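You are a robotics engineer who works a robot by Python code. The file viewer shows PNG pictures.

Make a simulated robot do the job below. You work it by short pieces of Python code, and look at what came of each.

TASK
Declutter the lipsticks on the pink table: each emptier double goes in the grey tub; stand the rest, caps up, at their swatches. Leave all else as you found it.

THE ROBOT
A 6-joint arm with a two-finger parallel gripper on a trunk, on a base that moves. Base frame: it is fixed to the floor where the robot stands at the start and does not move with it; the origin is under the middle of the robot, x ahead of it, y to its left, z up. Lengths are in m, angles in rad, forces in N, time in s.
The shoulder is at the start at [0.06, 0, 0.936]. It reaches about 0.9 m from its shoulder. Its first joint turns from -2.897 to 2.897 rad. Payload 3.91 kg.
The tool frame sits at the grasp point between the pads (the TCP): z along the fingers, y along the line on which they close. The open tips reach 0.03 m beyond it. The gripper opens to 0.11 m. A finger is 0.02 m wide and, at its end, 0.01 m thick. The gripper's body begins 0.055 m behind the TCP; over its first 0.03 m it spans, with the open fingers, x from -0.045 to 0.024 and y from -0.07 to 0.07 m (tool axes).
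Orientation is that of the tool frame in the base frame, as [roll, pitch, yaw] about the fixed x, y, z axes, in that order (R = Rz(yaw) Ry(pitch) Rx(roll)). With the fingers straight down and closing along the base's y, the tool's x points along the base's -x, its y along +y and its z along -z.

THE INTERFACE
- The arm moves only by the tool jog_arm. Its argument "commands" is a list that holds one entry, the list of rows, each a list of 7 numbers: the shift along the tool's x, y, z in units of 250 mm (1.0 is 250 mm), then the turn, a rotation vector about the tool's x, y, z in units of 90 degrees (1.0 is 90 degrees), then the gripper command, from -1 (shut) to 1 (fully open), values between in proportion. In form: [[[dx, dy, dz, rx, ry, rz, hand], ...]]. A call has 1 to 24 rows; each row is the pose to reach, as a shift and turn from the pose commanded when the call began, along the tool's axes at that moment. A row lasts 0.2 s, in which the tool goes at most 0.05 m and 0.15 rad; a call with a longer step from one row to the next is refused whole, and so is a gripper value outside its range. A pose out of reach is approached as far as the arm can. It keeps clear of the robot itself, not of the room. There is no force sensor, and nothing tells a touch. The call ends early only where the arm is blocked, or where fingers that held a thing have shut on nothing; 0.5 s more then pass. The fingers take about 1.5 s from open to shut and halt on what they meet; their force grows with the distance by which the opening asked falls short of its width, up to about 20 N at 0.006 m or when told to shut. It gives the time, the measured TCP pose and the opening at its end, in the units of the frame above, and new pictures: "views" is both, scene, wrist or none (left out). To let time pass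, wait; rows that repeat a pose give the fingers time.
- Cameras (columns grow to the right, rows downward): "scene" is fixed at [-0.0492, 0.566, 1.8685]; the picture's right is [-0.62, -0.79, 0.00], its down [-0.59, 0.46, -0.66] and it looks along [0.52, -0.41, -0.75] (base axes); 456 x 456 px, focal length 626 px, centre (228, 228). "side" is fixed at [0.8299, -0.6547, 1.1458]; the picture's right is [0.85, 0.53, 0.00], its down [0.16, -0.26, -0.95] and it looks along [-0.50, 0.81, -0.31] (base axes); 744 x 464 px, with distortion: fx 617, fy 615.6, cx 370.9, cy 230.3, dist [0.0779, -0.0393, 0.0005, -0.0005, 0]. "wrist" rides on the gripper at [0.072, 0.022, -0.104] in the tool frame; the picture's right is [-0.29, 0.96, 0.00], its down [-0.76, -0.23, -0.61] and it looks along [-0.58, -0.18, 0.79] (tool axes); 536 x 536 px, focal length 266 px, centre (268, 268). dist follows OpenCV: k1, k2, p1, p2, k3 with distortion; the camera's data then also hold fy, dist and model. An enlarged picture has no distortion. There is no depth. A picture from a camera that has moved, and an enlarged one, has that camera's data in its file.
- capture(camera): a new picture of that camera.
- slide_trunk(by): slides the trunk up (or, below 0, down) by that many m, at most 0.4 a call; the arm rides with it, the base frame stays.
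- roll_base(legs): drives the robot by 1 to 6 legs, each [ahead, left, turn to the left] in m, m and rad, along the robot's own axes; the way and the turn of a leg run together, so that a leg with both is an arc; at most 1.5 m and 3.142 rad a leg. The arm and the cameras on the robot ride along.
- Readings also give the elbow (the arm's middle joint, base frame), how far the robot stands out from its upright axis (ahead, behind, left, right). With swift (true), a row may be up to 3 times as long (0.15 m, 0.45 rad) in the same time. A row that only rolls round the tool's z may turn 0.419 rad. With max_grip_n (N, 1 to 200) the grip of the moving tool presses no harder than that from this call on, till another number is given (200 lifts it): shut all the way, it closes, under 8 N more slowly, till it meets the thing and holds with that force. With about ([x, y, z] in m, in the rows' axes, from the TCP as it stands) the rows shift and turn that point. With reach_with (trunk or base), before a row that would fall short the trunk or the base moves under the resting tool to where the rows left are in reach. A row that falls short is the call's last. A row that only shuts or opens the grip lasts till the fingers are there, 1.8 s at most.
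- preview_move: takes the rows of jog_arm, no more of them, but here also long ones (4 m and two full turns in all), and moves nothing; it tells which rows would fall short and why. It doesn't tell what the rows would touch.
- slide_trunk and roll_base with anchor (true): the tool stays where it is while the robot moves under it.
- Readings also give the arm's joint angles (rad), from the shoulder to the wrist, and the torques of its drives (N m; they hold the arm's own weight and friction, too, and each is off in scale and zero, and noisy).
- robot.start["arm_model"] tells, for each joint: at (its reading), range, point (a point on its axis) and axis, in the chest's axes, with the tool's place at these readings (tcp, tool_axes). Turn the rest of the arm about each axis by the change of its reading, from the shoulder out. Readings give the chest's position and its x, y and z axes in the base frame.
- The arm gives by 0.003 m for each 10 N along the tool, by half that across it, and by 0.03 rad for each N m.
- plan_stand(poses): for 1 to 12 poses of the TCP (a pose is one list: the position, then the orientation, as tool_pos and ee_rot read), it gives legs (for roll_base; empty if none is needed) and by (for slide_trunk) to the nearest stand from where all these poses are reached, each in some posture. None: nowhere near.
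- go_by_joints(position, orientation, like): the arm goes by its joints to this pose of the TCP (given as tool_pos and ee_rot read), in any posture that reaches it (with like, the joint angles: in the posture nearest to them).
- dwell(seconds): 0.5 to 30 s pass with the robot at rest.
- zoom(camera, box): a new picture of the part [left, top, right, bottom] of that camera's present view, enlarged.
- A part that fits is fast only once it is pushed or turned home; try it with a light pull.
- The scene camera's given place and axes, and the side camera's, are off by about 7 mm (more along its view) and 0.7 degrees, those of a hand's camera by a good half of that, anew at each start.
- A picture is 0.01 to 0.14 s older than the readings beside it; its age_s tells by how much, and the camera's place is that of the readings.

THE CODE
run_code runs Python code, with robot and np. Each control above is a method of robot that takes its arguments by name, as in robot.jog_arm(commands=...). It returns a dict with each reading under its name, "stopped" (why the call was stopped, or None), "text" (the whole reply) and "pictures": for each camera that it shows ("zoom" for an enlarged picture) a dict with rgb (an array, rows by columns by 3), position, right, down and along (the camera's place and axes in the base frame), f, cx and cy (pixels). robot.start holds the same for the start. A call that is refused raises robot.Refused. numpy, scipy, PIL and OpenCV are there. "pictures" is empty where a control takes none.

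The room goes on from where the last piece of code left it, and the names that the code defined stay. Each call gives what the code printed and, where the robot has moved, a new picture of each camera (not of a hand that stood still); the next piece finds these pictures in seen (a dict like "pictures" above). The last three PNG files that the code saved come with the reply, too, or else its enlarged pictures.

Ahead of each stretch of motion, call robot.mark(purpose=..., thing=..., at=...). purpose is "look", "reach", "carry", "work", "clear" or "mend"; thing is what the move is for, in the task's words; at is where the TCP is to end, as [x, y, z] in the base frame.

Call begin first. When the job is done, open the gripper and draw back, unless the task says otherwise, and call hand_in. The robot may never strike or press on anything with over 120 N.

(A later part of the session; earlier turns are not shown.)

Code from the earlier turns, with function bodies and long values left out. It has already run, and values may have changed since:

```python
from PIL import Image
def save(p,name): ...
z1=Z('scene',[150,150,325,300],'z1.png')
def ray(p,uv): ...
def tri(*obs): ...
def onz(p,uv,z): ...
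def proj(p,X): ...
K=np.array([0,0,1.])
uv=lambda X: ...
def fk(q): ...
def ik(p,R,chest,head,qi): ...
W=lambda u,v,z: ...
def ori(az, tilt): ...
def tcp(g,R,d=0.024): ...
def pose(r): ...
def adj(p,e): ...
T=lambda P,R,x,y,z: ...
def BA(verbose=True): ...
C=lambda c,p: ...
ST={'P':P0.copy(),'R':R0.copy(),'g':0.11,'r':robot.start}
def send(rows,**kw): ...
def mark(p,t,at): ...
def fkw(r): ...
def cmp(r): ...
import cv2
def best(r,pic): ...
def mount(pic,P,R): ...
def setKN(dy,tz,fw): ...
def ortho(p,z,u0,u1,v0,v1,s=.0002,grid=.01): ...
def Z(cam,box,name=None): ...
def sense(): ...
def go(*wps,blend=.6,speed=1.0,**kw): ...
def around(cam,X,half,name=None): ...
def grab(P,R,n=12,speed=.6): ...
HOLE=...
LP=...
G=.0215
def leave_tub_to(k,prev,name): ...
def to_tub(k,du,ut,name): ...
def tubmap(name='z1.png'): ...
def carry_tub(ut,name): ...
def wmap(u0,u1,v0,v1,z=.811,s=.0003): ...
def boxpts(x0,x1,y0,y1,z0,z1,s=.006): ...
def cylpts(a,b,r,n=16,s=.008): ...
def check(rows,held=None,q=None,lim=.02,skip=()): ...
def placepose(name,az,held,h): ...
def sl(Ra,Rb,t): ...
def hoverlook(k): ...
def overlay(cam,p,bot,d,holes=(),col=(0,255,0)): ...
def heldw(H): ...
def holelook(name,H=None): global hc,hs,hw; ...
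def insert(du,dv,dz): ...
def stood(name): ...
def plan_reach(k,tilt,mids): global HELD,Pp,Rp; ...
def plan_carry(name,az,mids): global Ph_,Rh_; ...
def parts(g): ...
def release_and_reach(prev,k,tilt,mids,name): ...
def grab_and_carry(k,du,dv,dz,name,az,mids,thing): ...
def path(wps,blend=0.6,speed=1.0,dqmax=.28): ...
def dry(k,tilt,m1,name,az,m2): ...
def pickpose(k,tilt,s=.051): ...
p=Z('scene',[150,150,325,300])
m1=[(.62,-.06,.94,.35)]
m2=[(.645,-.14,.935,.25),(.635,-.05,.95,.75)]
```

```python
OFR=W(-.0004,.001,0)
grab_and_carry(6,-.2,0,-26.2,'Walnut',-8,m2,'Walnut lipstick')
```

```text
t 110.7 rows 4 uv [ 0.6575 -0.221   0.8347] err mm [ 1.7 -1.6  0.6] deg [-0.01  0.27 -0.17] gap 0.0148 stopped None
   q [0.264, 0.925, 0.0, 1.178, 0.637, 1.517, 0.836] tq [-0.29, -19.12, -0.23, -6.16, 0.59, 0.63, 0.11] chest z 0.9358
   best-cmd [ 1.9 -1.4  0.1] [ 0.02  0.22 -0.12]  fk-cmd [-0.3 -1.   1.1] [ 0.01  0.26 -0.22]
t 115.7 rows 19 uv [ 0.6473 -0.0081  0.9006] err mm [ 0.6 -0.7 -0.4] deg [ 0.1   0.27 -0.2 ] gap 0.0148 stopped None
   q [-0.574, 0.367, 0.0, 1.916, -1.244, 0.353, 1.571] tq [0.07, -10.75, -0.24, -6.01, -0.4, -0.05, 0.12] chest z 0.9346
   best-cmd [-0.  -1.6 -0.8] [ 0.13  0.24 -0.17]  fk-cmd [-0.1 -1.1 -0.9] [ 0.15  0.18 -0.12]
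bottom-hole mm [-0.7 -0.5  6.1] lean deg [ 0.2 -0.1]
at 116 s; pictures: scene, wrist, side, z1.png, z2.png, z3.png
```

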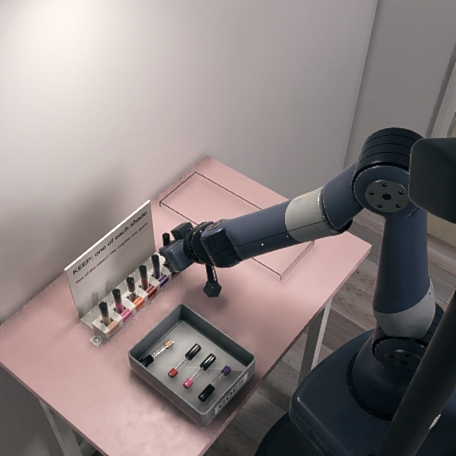

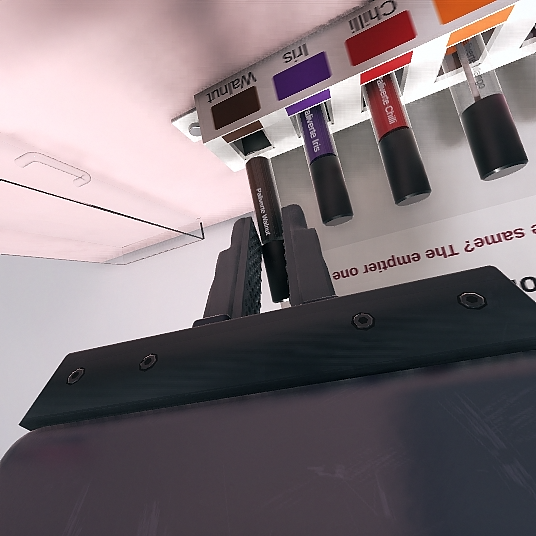

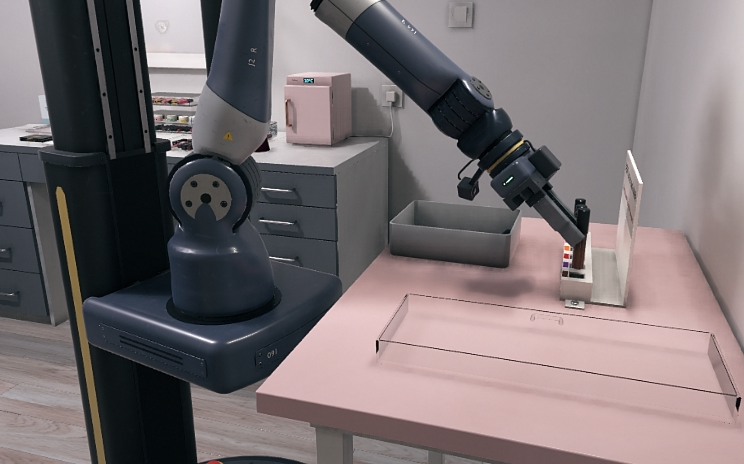

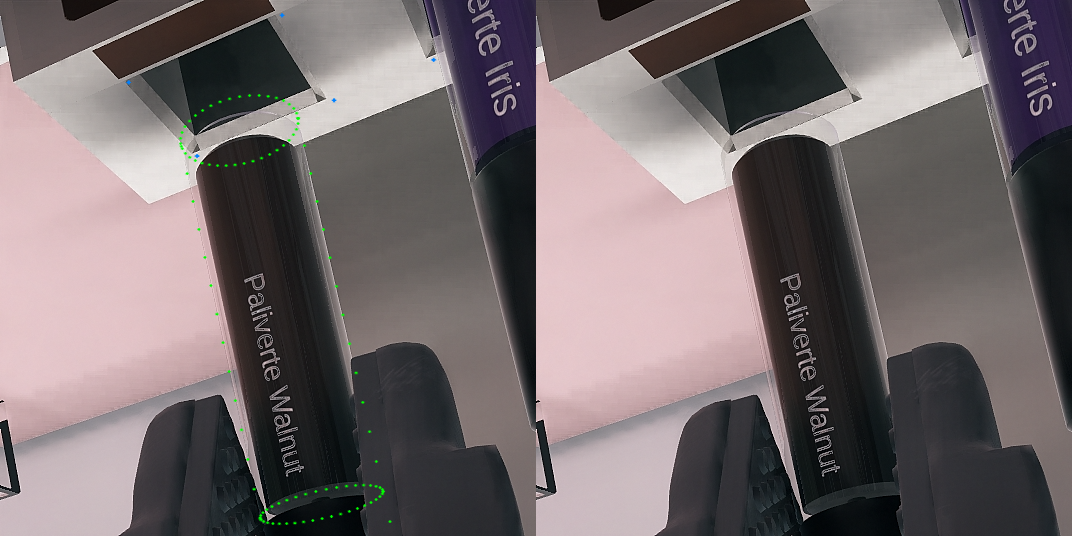

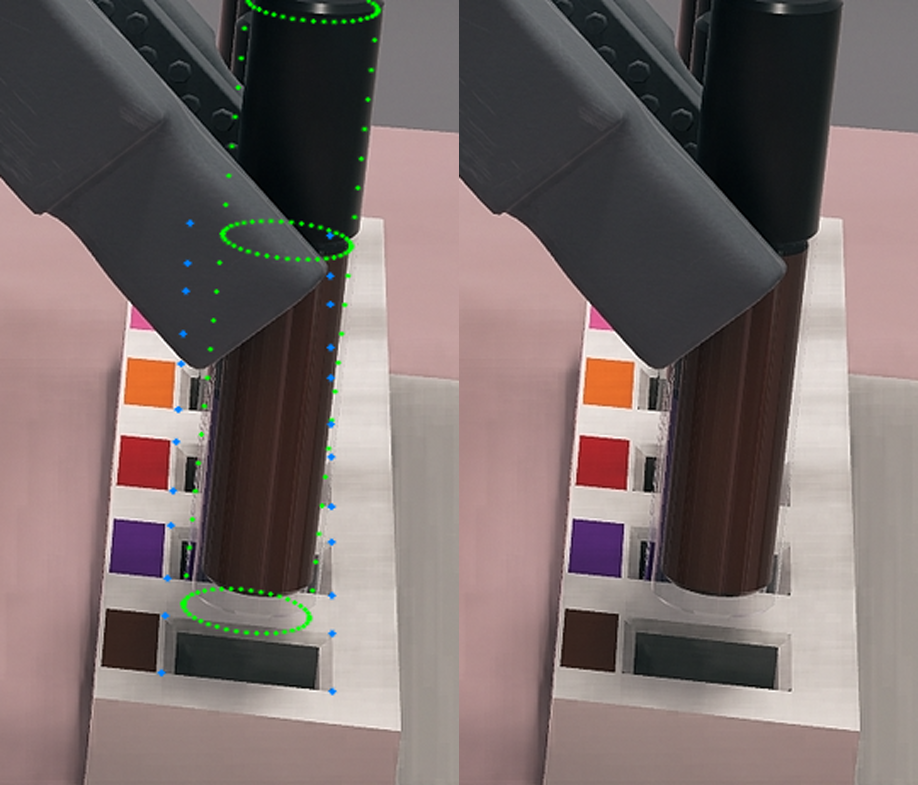

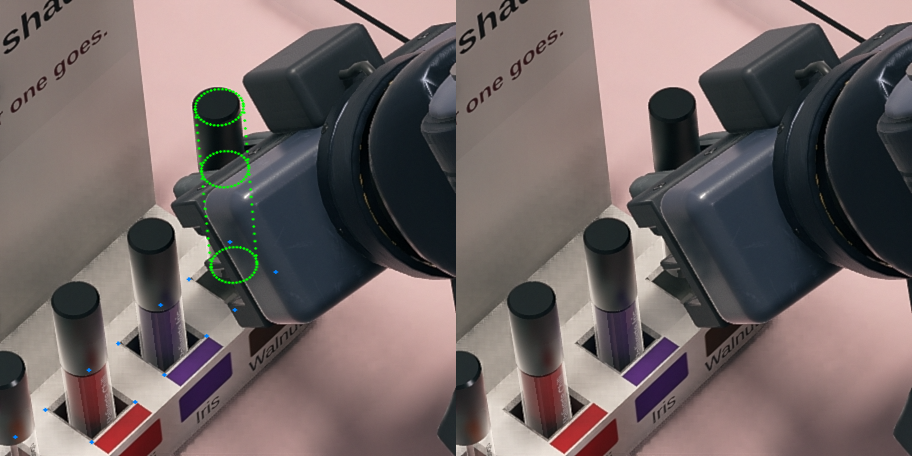

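```python
insert(-.7,-.1,33)
holelook('Walnut')
stood('Walnut')
P,R=ST['P'],ST['R'];sv=dict(ST);ST['g']=G
wend=[(P-.05*R[:,2]+.025*K,R,G),(W(.53,-.03,1.0),ori(-8,32),.11)]
check(path(wend,.45));ST.update(sv)
```

```text
t 117.3 rows 6 uv [ 0.646  -0.0091  0.8676] err mm [-0.1 -1.6 -0.4] deg [ 0.1   0.27 -0.2 ] gap 0.0148 stopped None
   q [-0.572, 0.443, 0.0, 1.946, -1.543, 0.333, 1.887] tq [0.3, -11.87, -0.24, -5.54, -0.29, 0.21, 0.08] chest z 0.9346
   best-cmd [ 0.3 -2.1 -0.4] [ 0.09  0.23 -0.16]  fk-cmd [ 0.4 -1.9  0.1] [ 0.17  0.08 -0.15]
bottom-hole mm [ -1.1  -1.2 -26.5] lean deg [ 0.2 -0.1]
rows 7 q end [-0.58 -0.08  0.    1.94 -0.34  0.81  0.65] max dq/row [0.02 0.11 0.   0.02 0.28 0.15 0.29] min|q6| 0.33
   {('finger', 'rack'): (0.0163, -0.5), ('finger', 'sIris'): (0.003, 0), ('finger', 'sWalnut'): (0.0, -0.5), ('finger', 'sChilli'): (0.0173, 1.5)}
at 117 s; pictures: scene, wrist, side, z1.png, z2.png, z3.png
```

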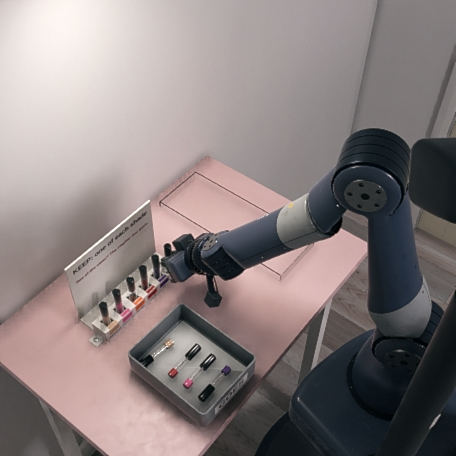

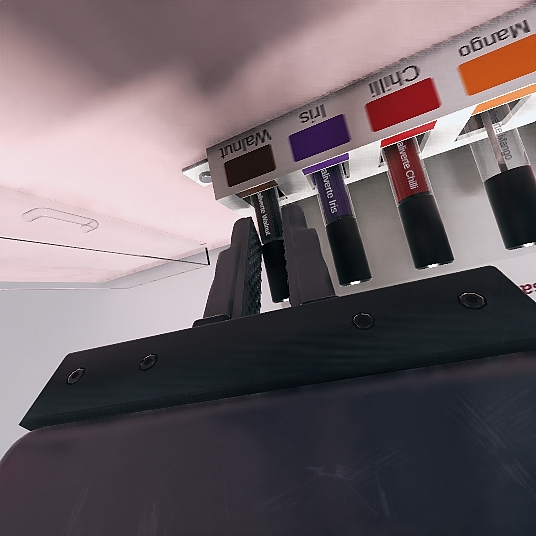

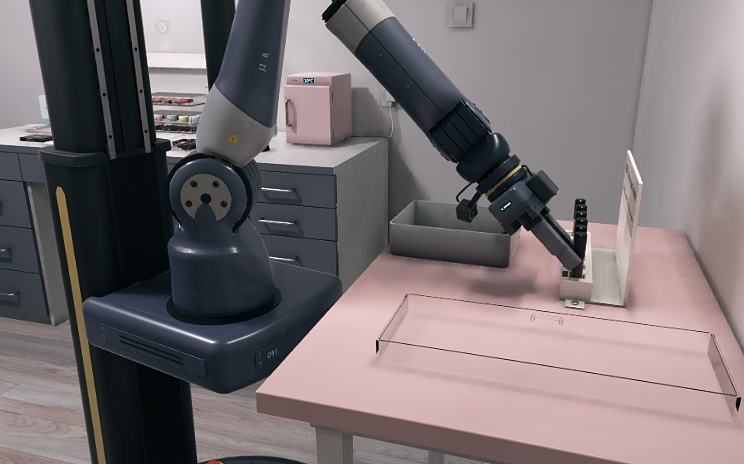

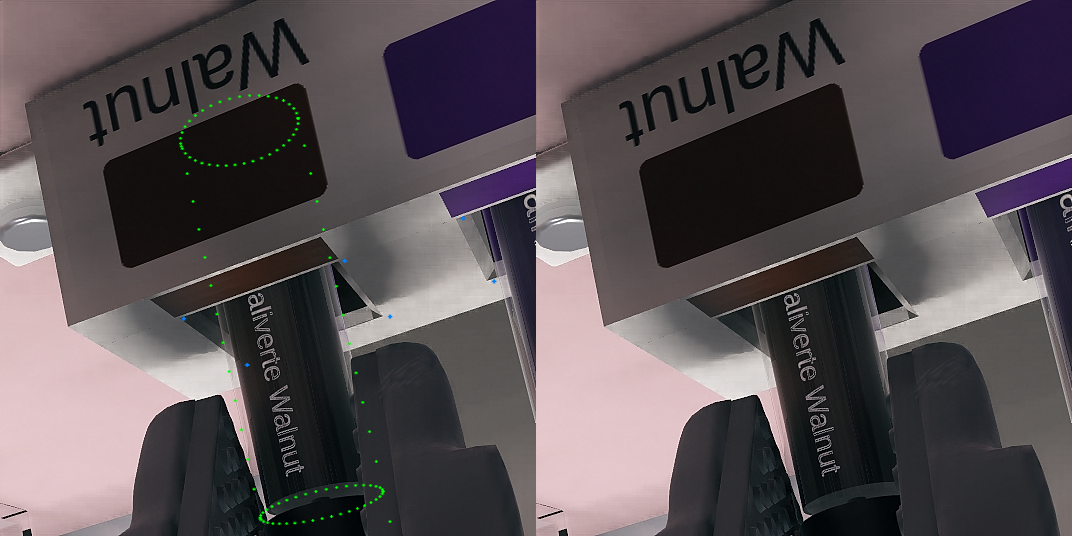

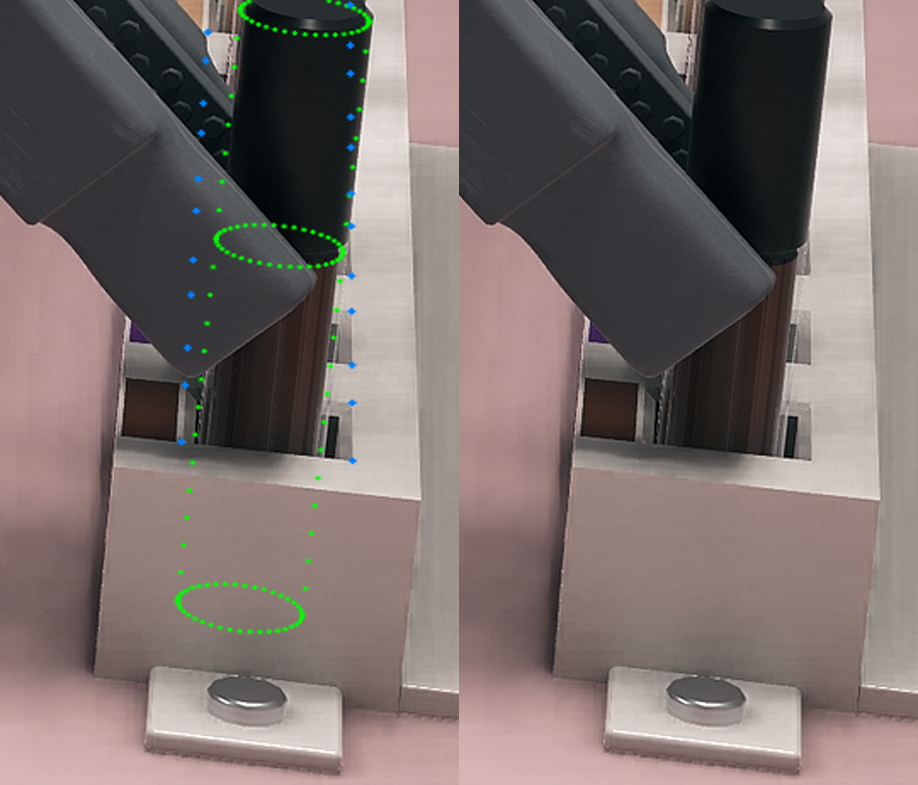

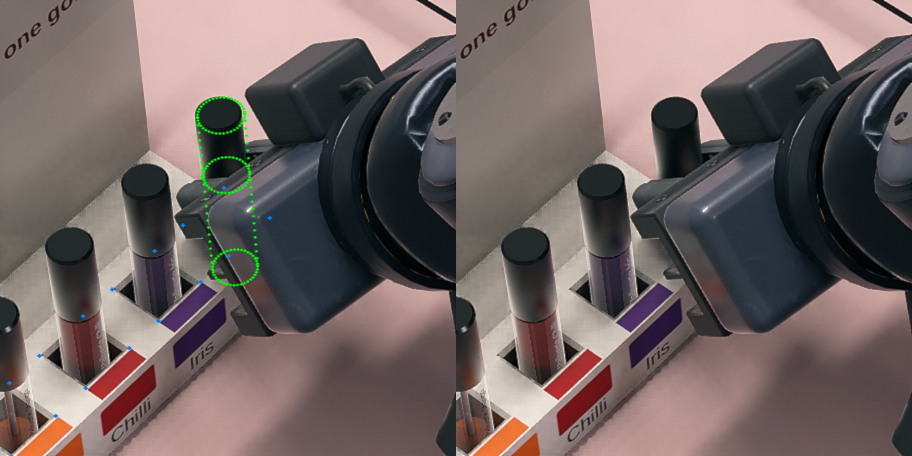

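```python
mark('clear','Walnut lipstick',wend[-1][0])
r=send([(P,R,G)]);assert r['finger_gap']>.019
rows=path(wend,.45);rows=[(p,r_,G if i<3 else .11) for i,(p,r_,g) in enumerate(rows)]
send(rows);sense()
f1=Z('scene',[80,230,200,350],'z1.png');f2=Z('scene',[120,295,265,440],'z2.png');f3=Z('side',[500,175,660,315],'z3.png')
im=f1['rgb'].copy()
for H in HOLE.values():
    x=proj(C('scene',f1),H+(.084-.0264)*K);cv2.circle(im,(int(x[0]),int(x[1])),2,(0,255,0),-1)
Image.fromarray(cv2.resize(im,None,fx=1.6,fy=1.6,interpolation=cv2.INTER_CUBIC)).save('z1.png')
```

```text
t 117.9 rows 1 uv [ 0.6484 -0.0096  0.8692] err mm [ 2.3 -2.1  1.2] deg [ 0.08  0.1  -0.03] gap 0.0212 stopped None
   q [-0.574, 0.443, 0.0, 1.944, -1.532, 0.335, 1.874] tq [0.08, -11.58, -0.32, -5.62, -0.34, 0.27, 0.13] chest z 0.9346
t 119.9 rows 7 uv [ 0.529  -0.0314  1.0003] err mm [-1.  -1.4  0.3] deg [-0.19 -0.12  0.08] gap 0.1097 stopped None
   q [-0.576, -0.091, 0.0, 1.937, -0.344, 0.813, 0.649] tq [0.24, -3.59, -0.24, -8.2, -0.26, -0.39, 0.07] chest z 0.9346
   best-cmd [-1.3 -1.5  0.8] [-0.26 -0.13  0.15]  fk-cmd [-0.8 -0.8  1.2] [-0.14 -0.34  0.18]
at 120 s; pictures: scene, wrist, side, z2.png, z3.png, z1.png
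```

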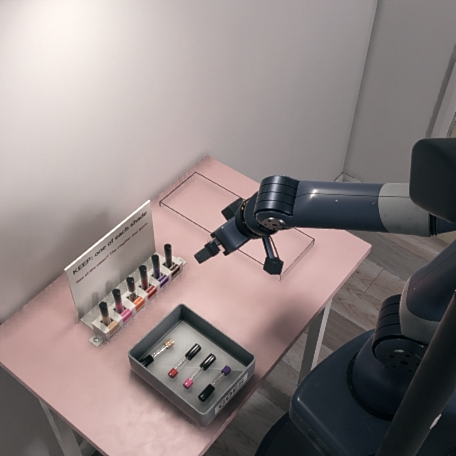

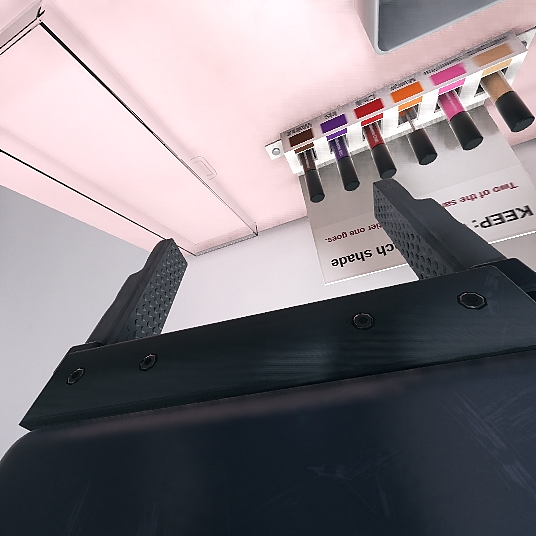

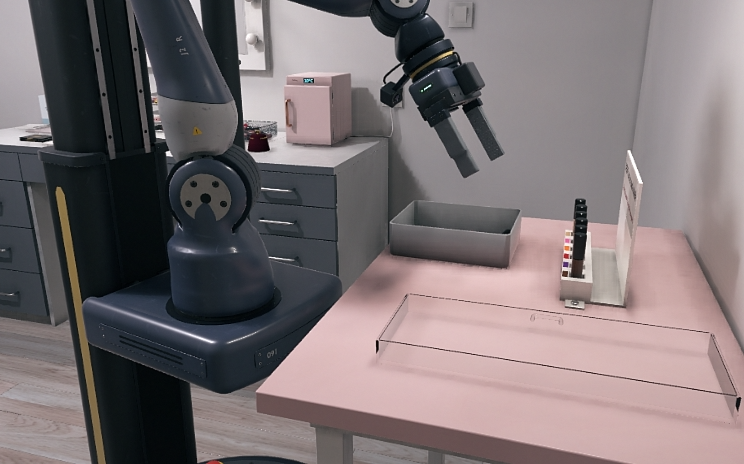

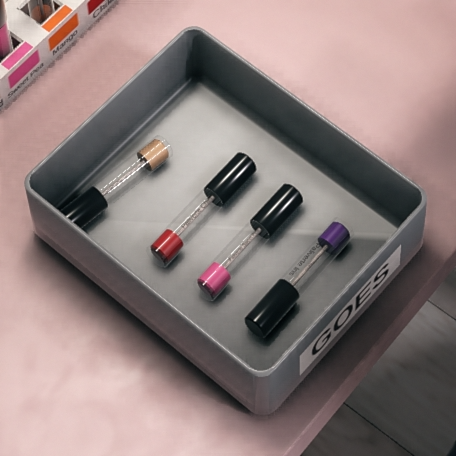

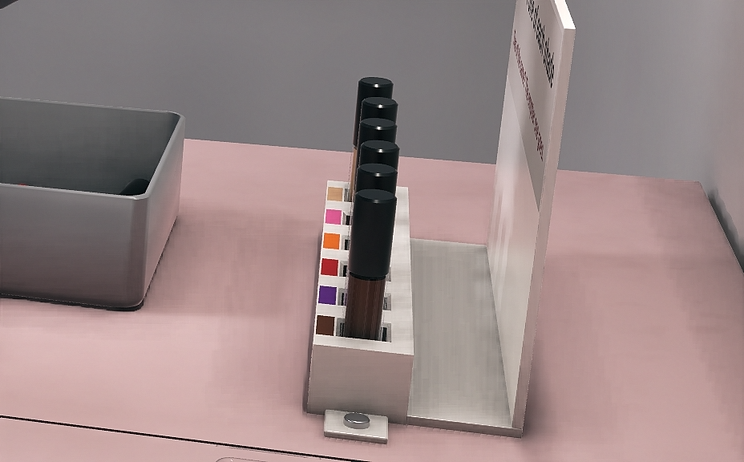

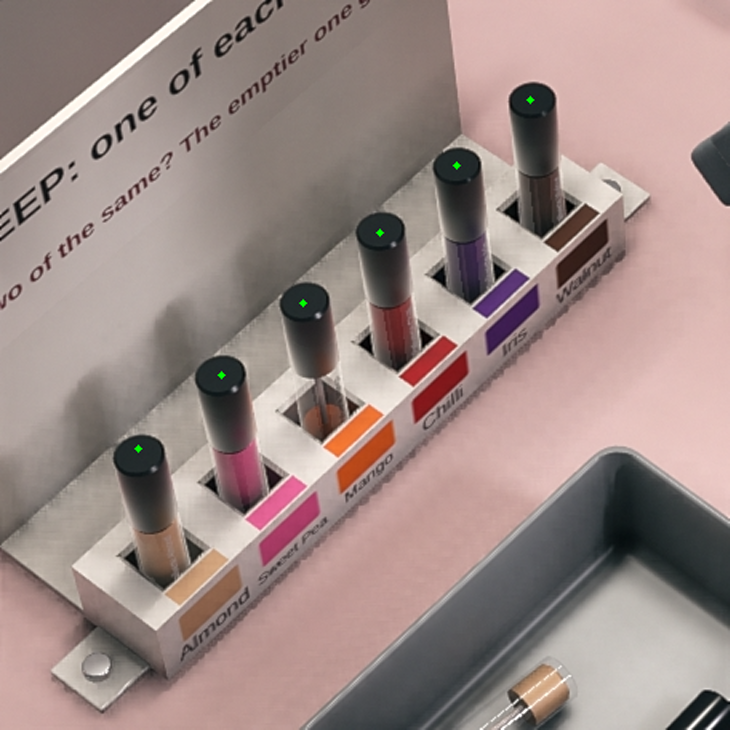

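Request:
hand_in()

```text
Handed in.
```

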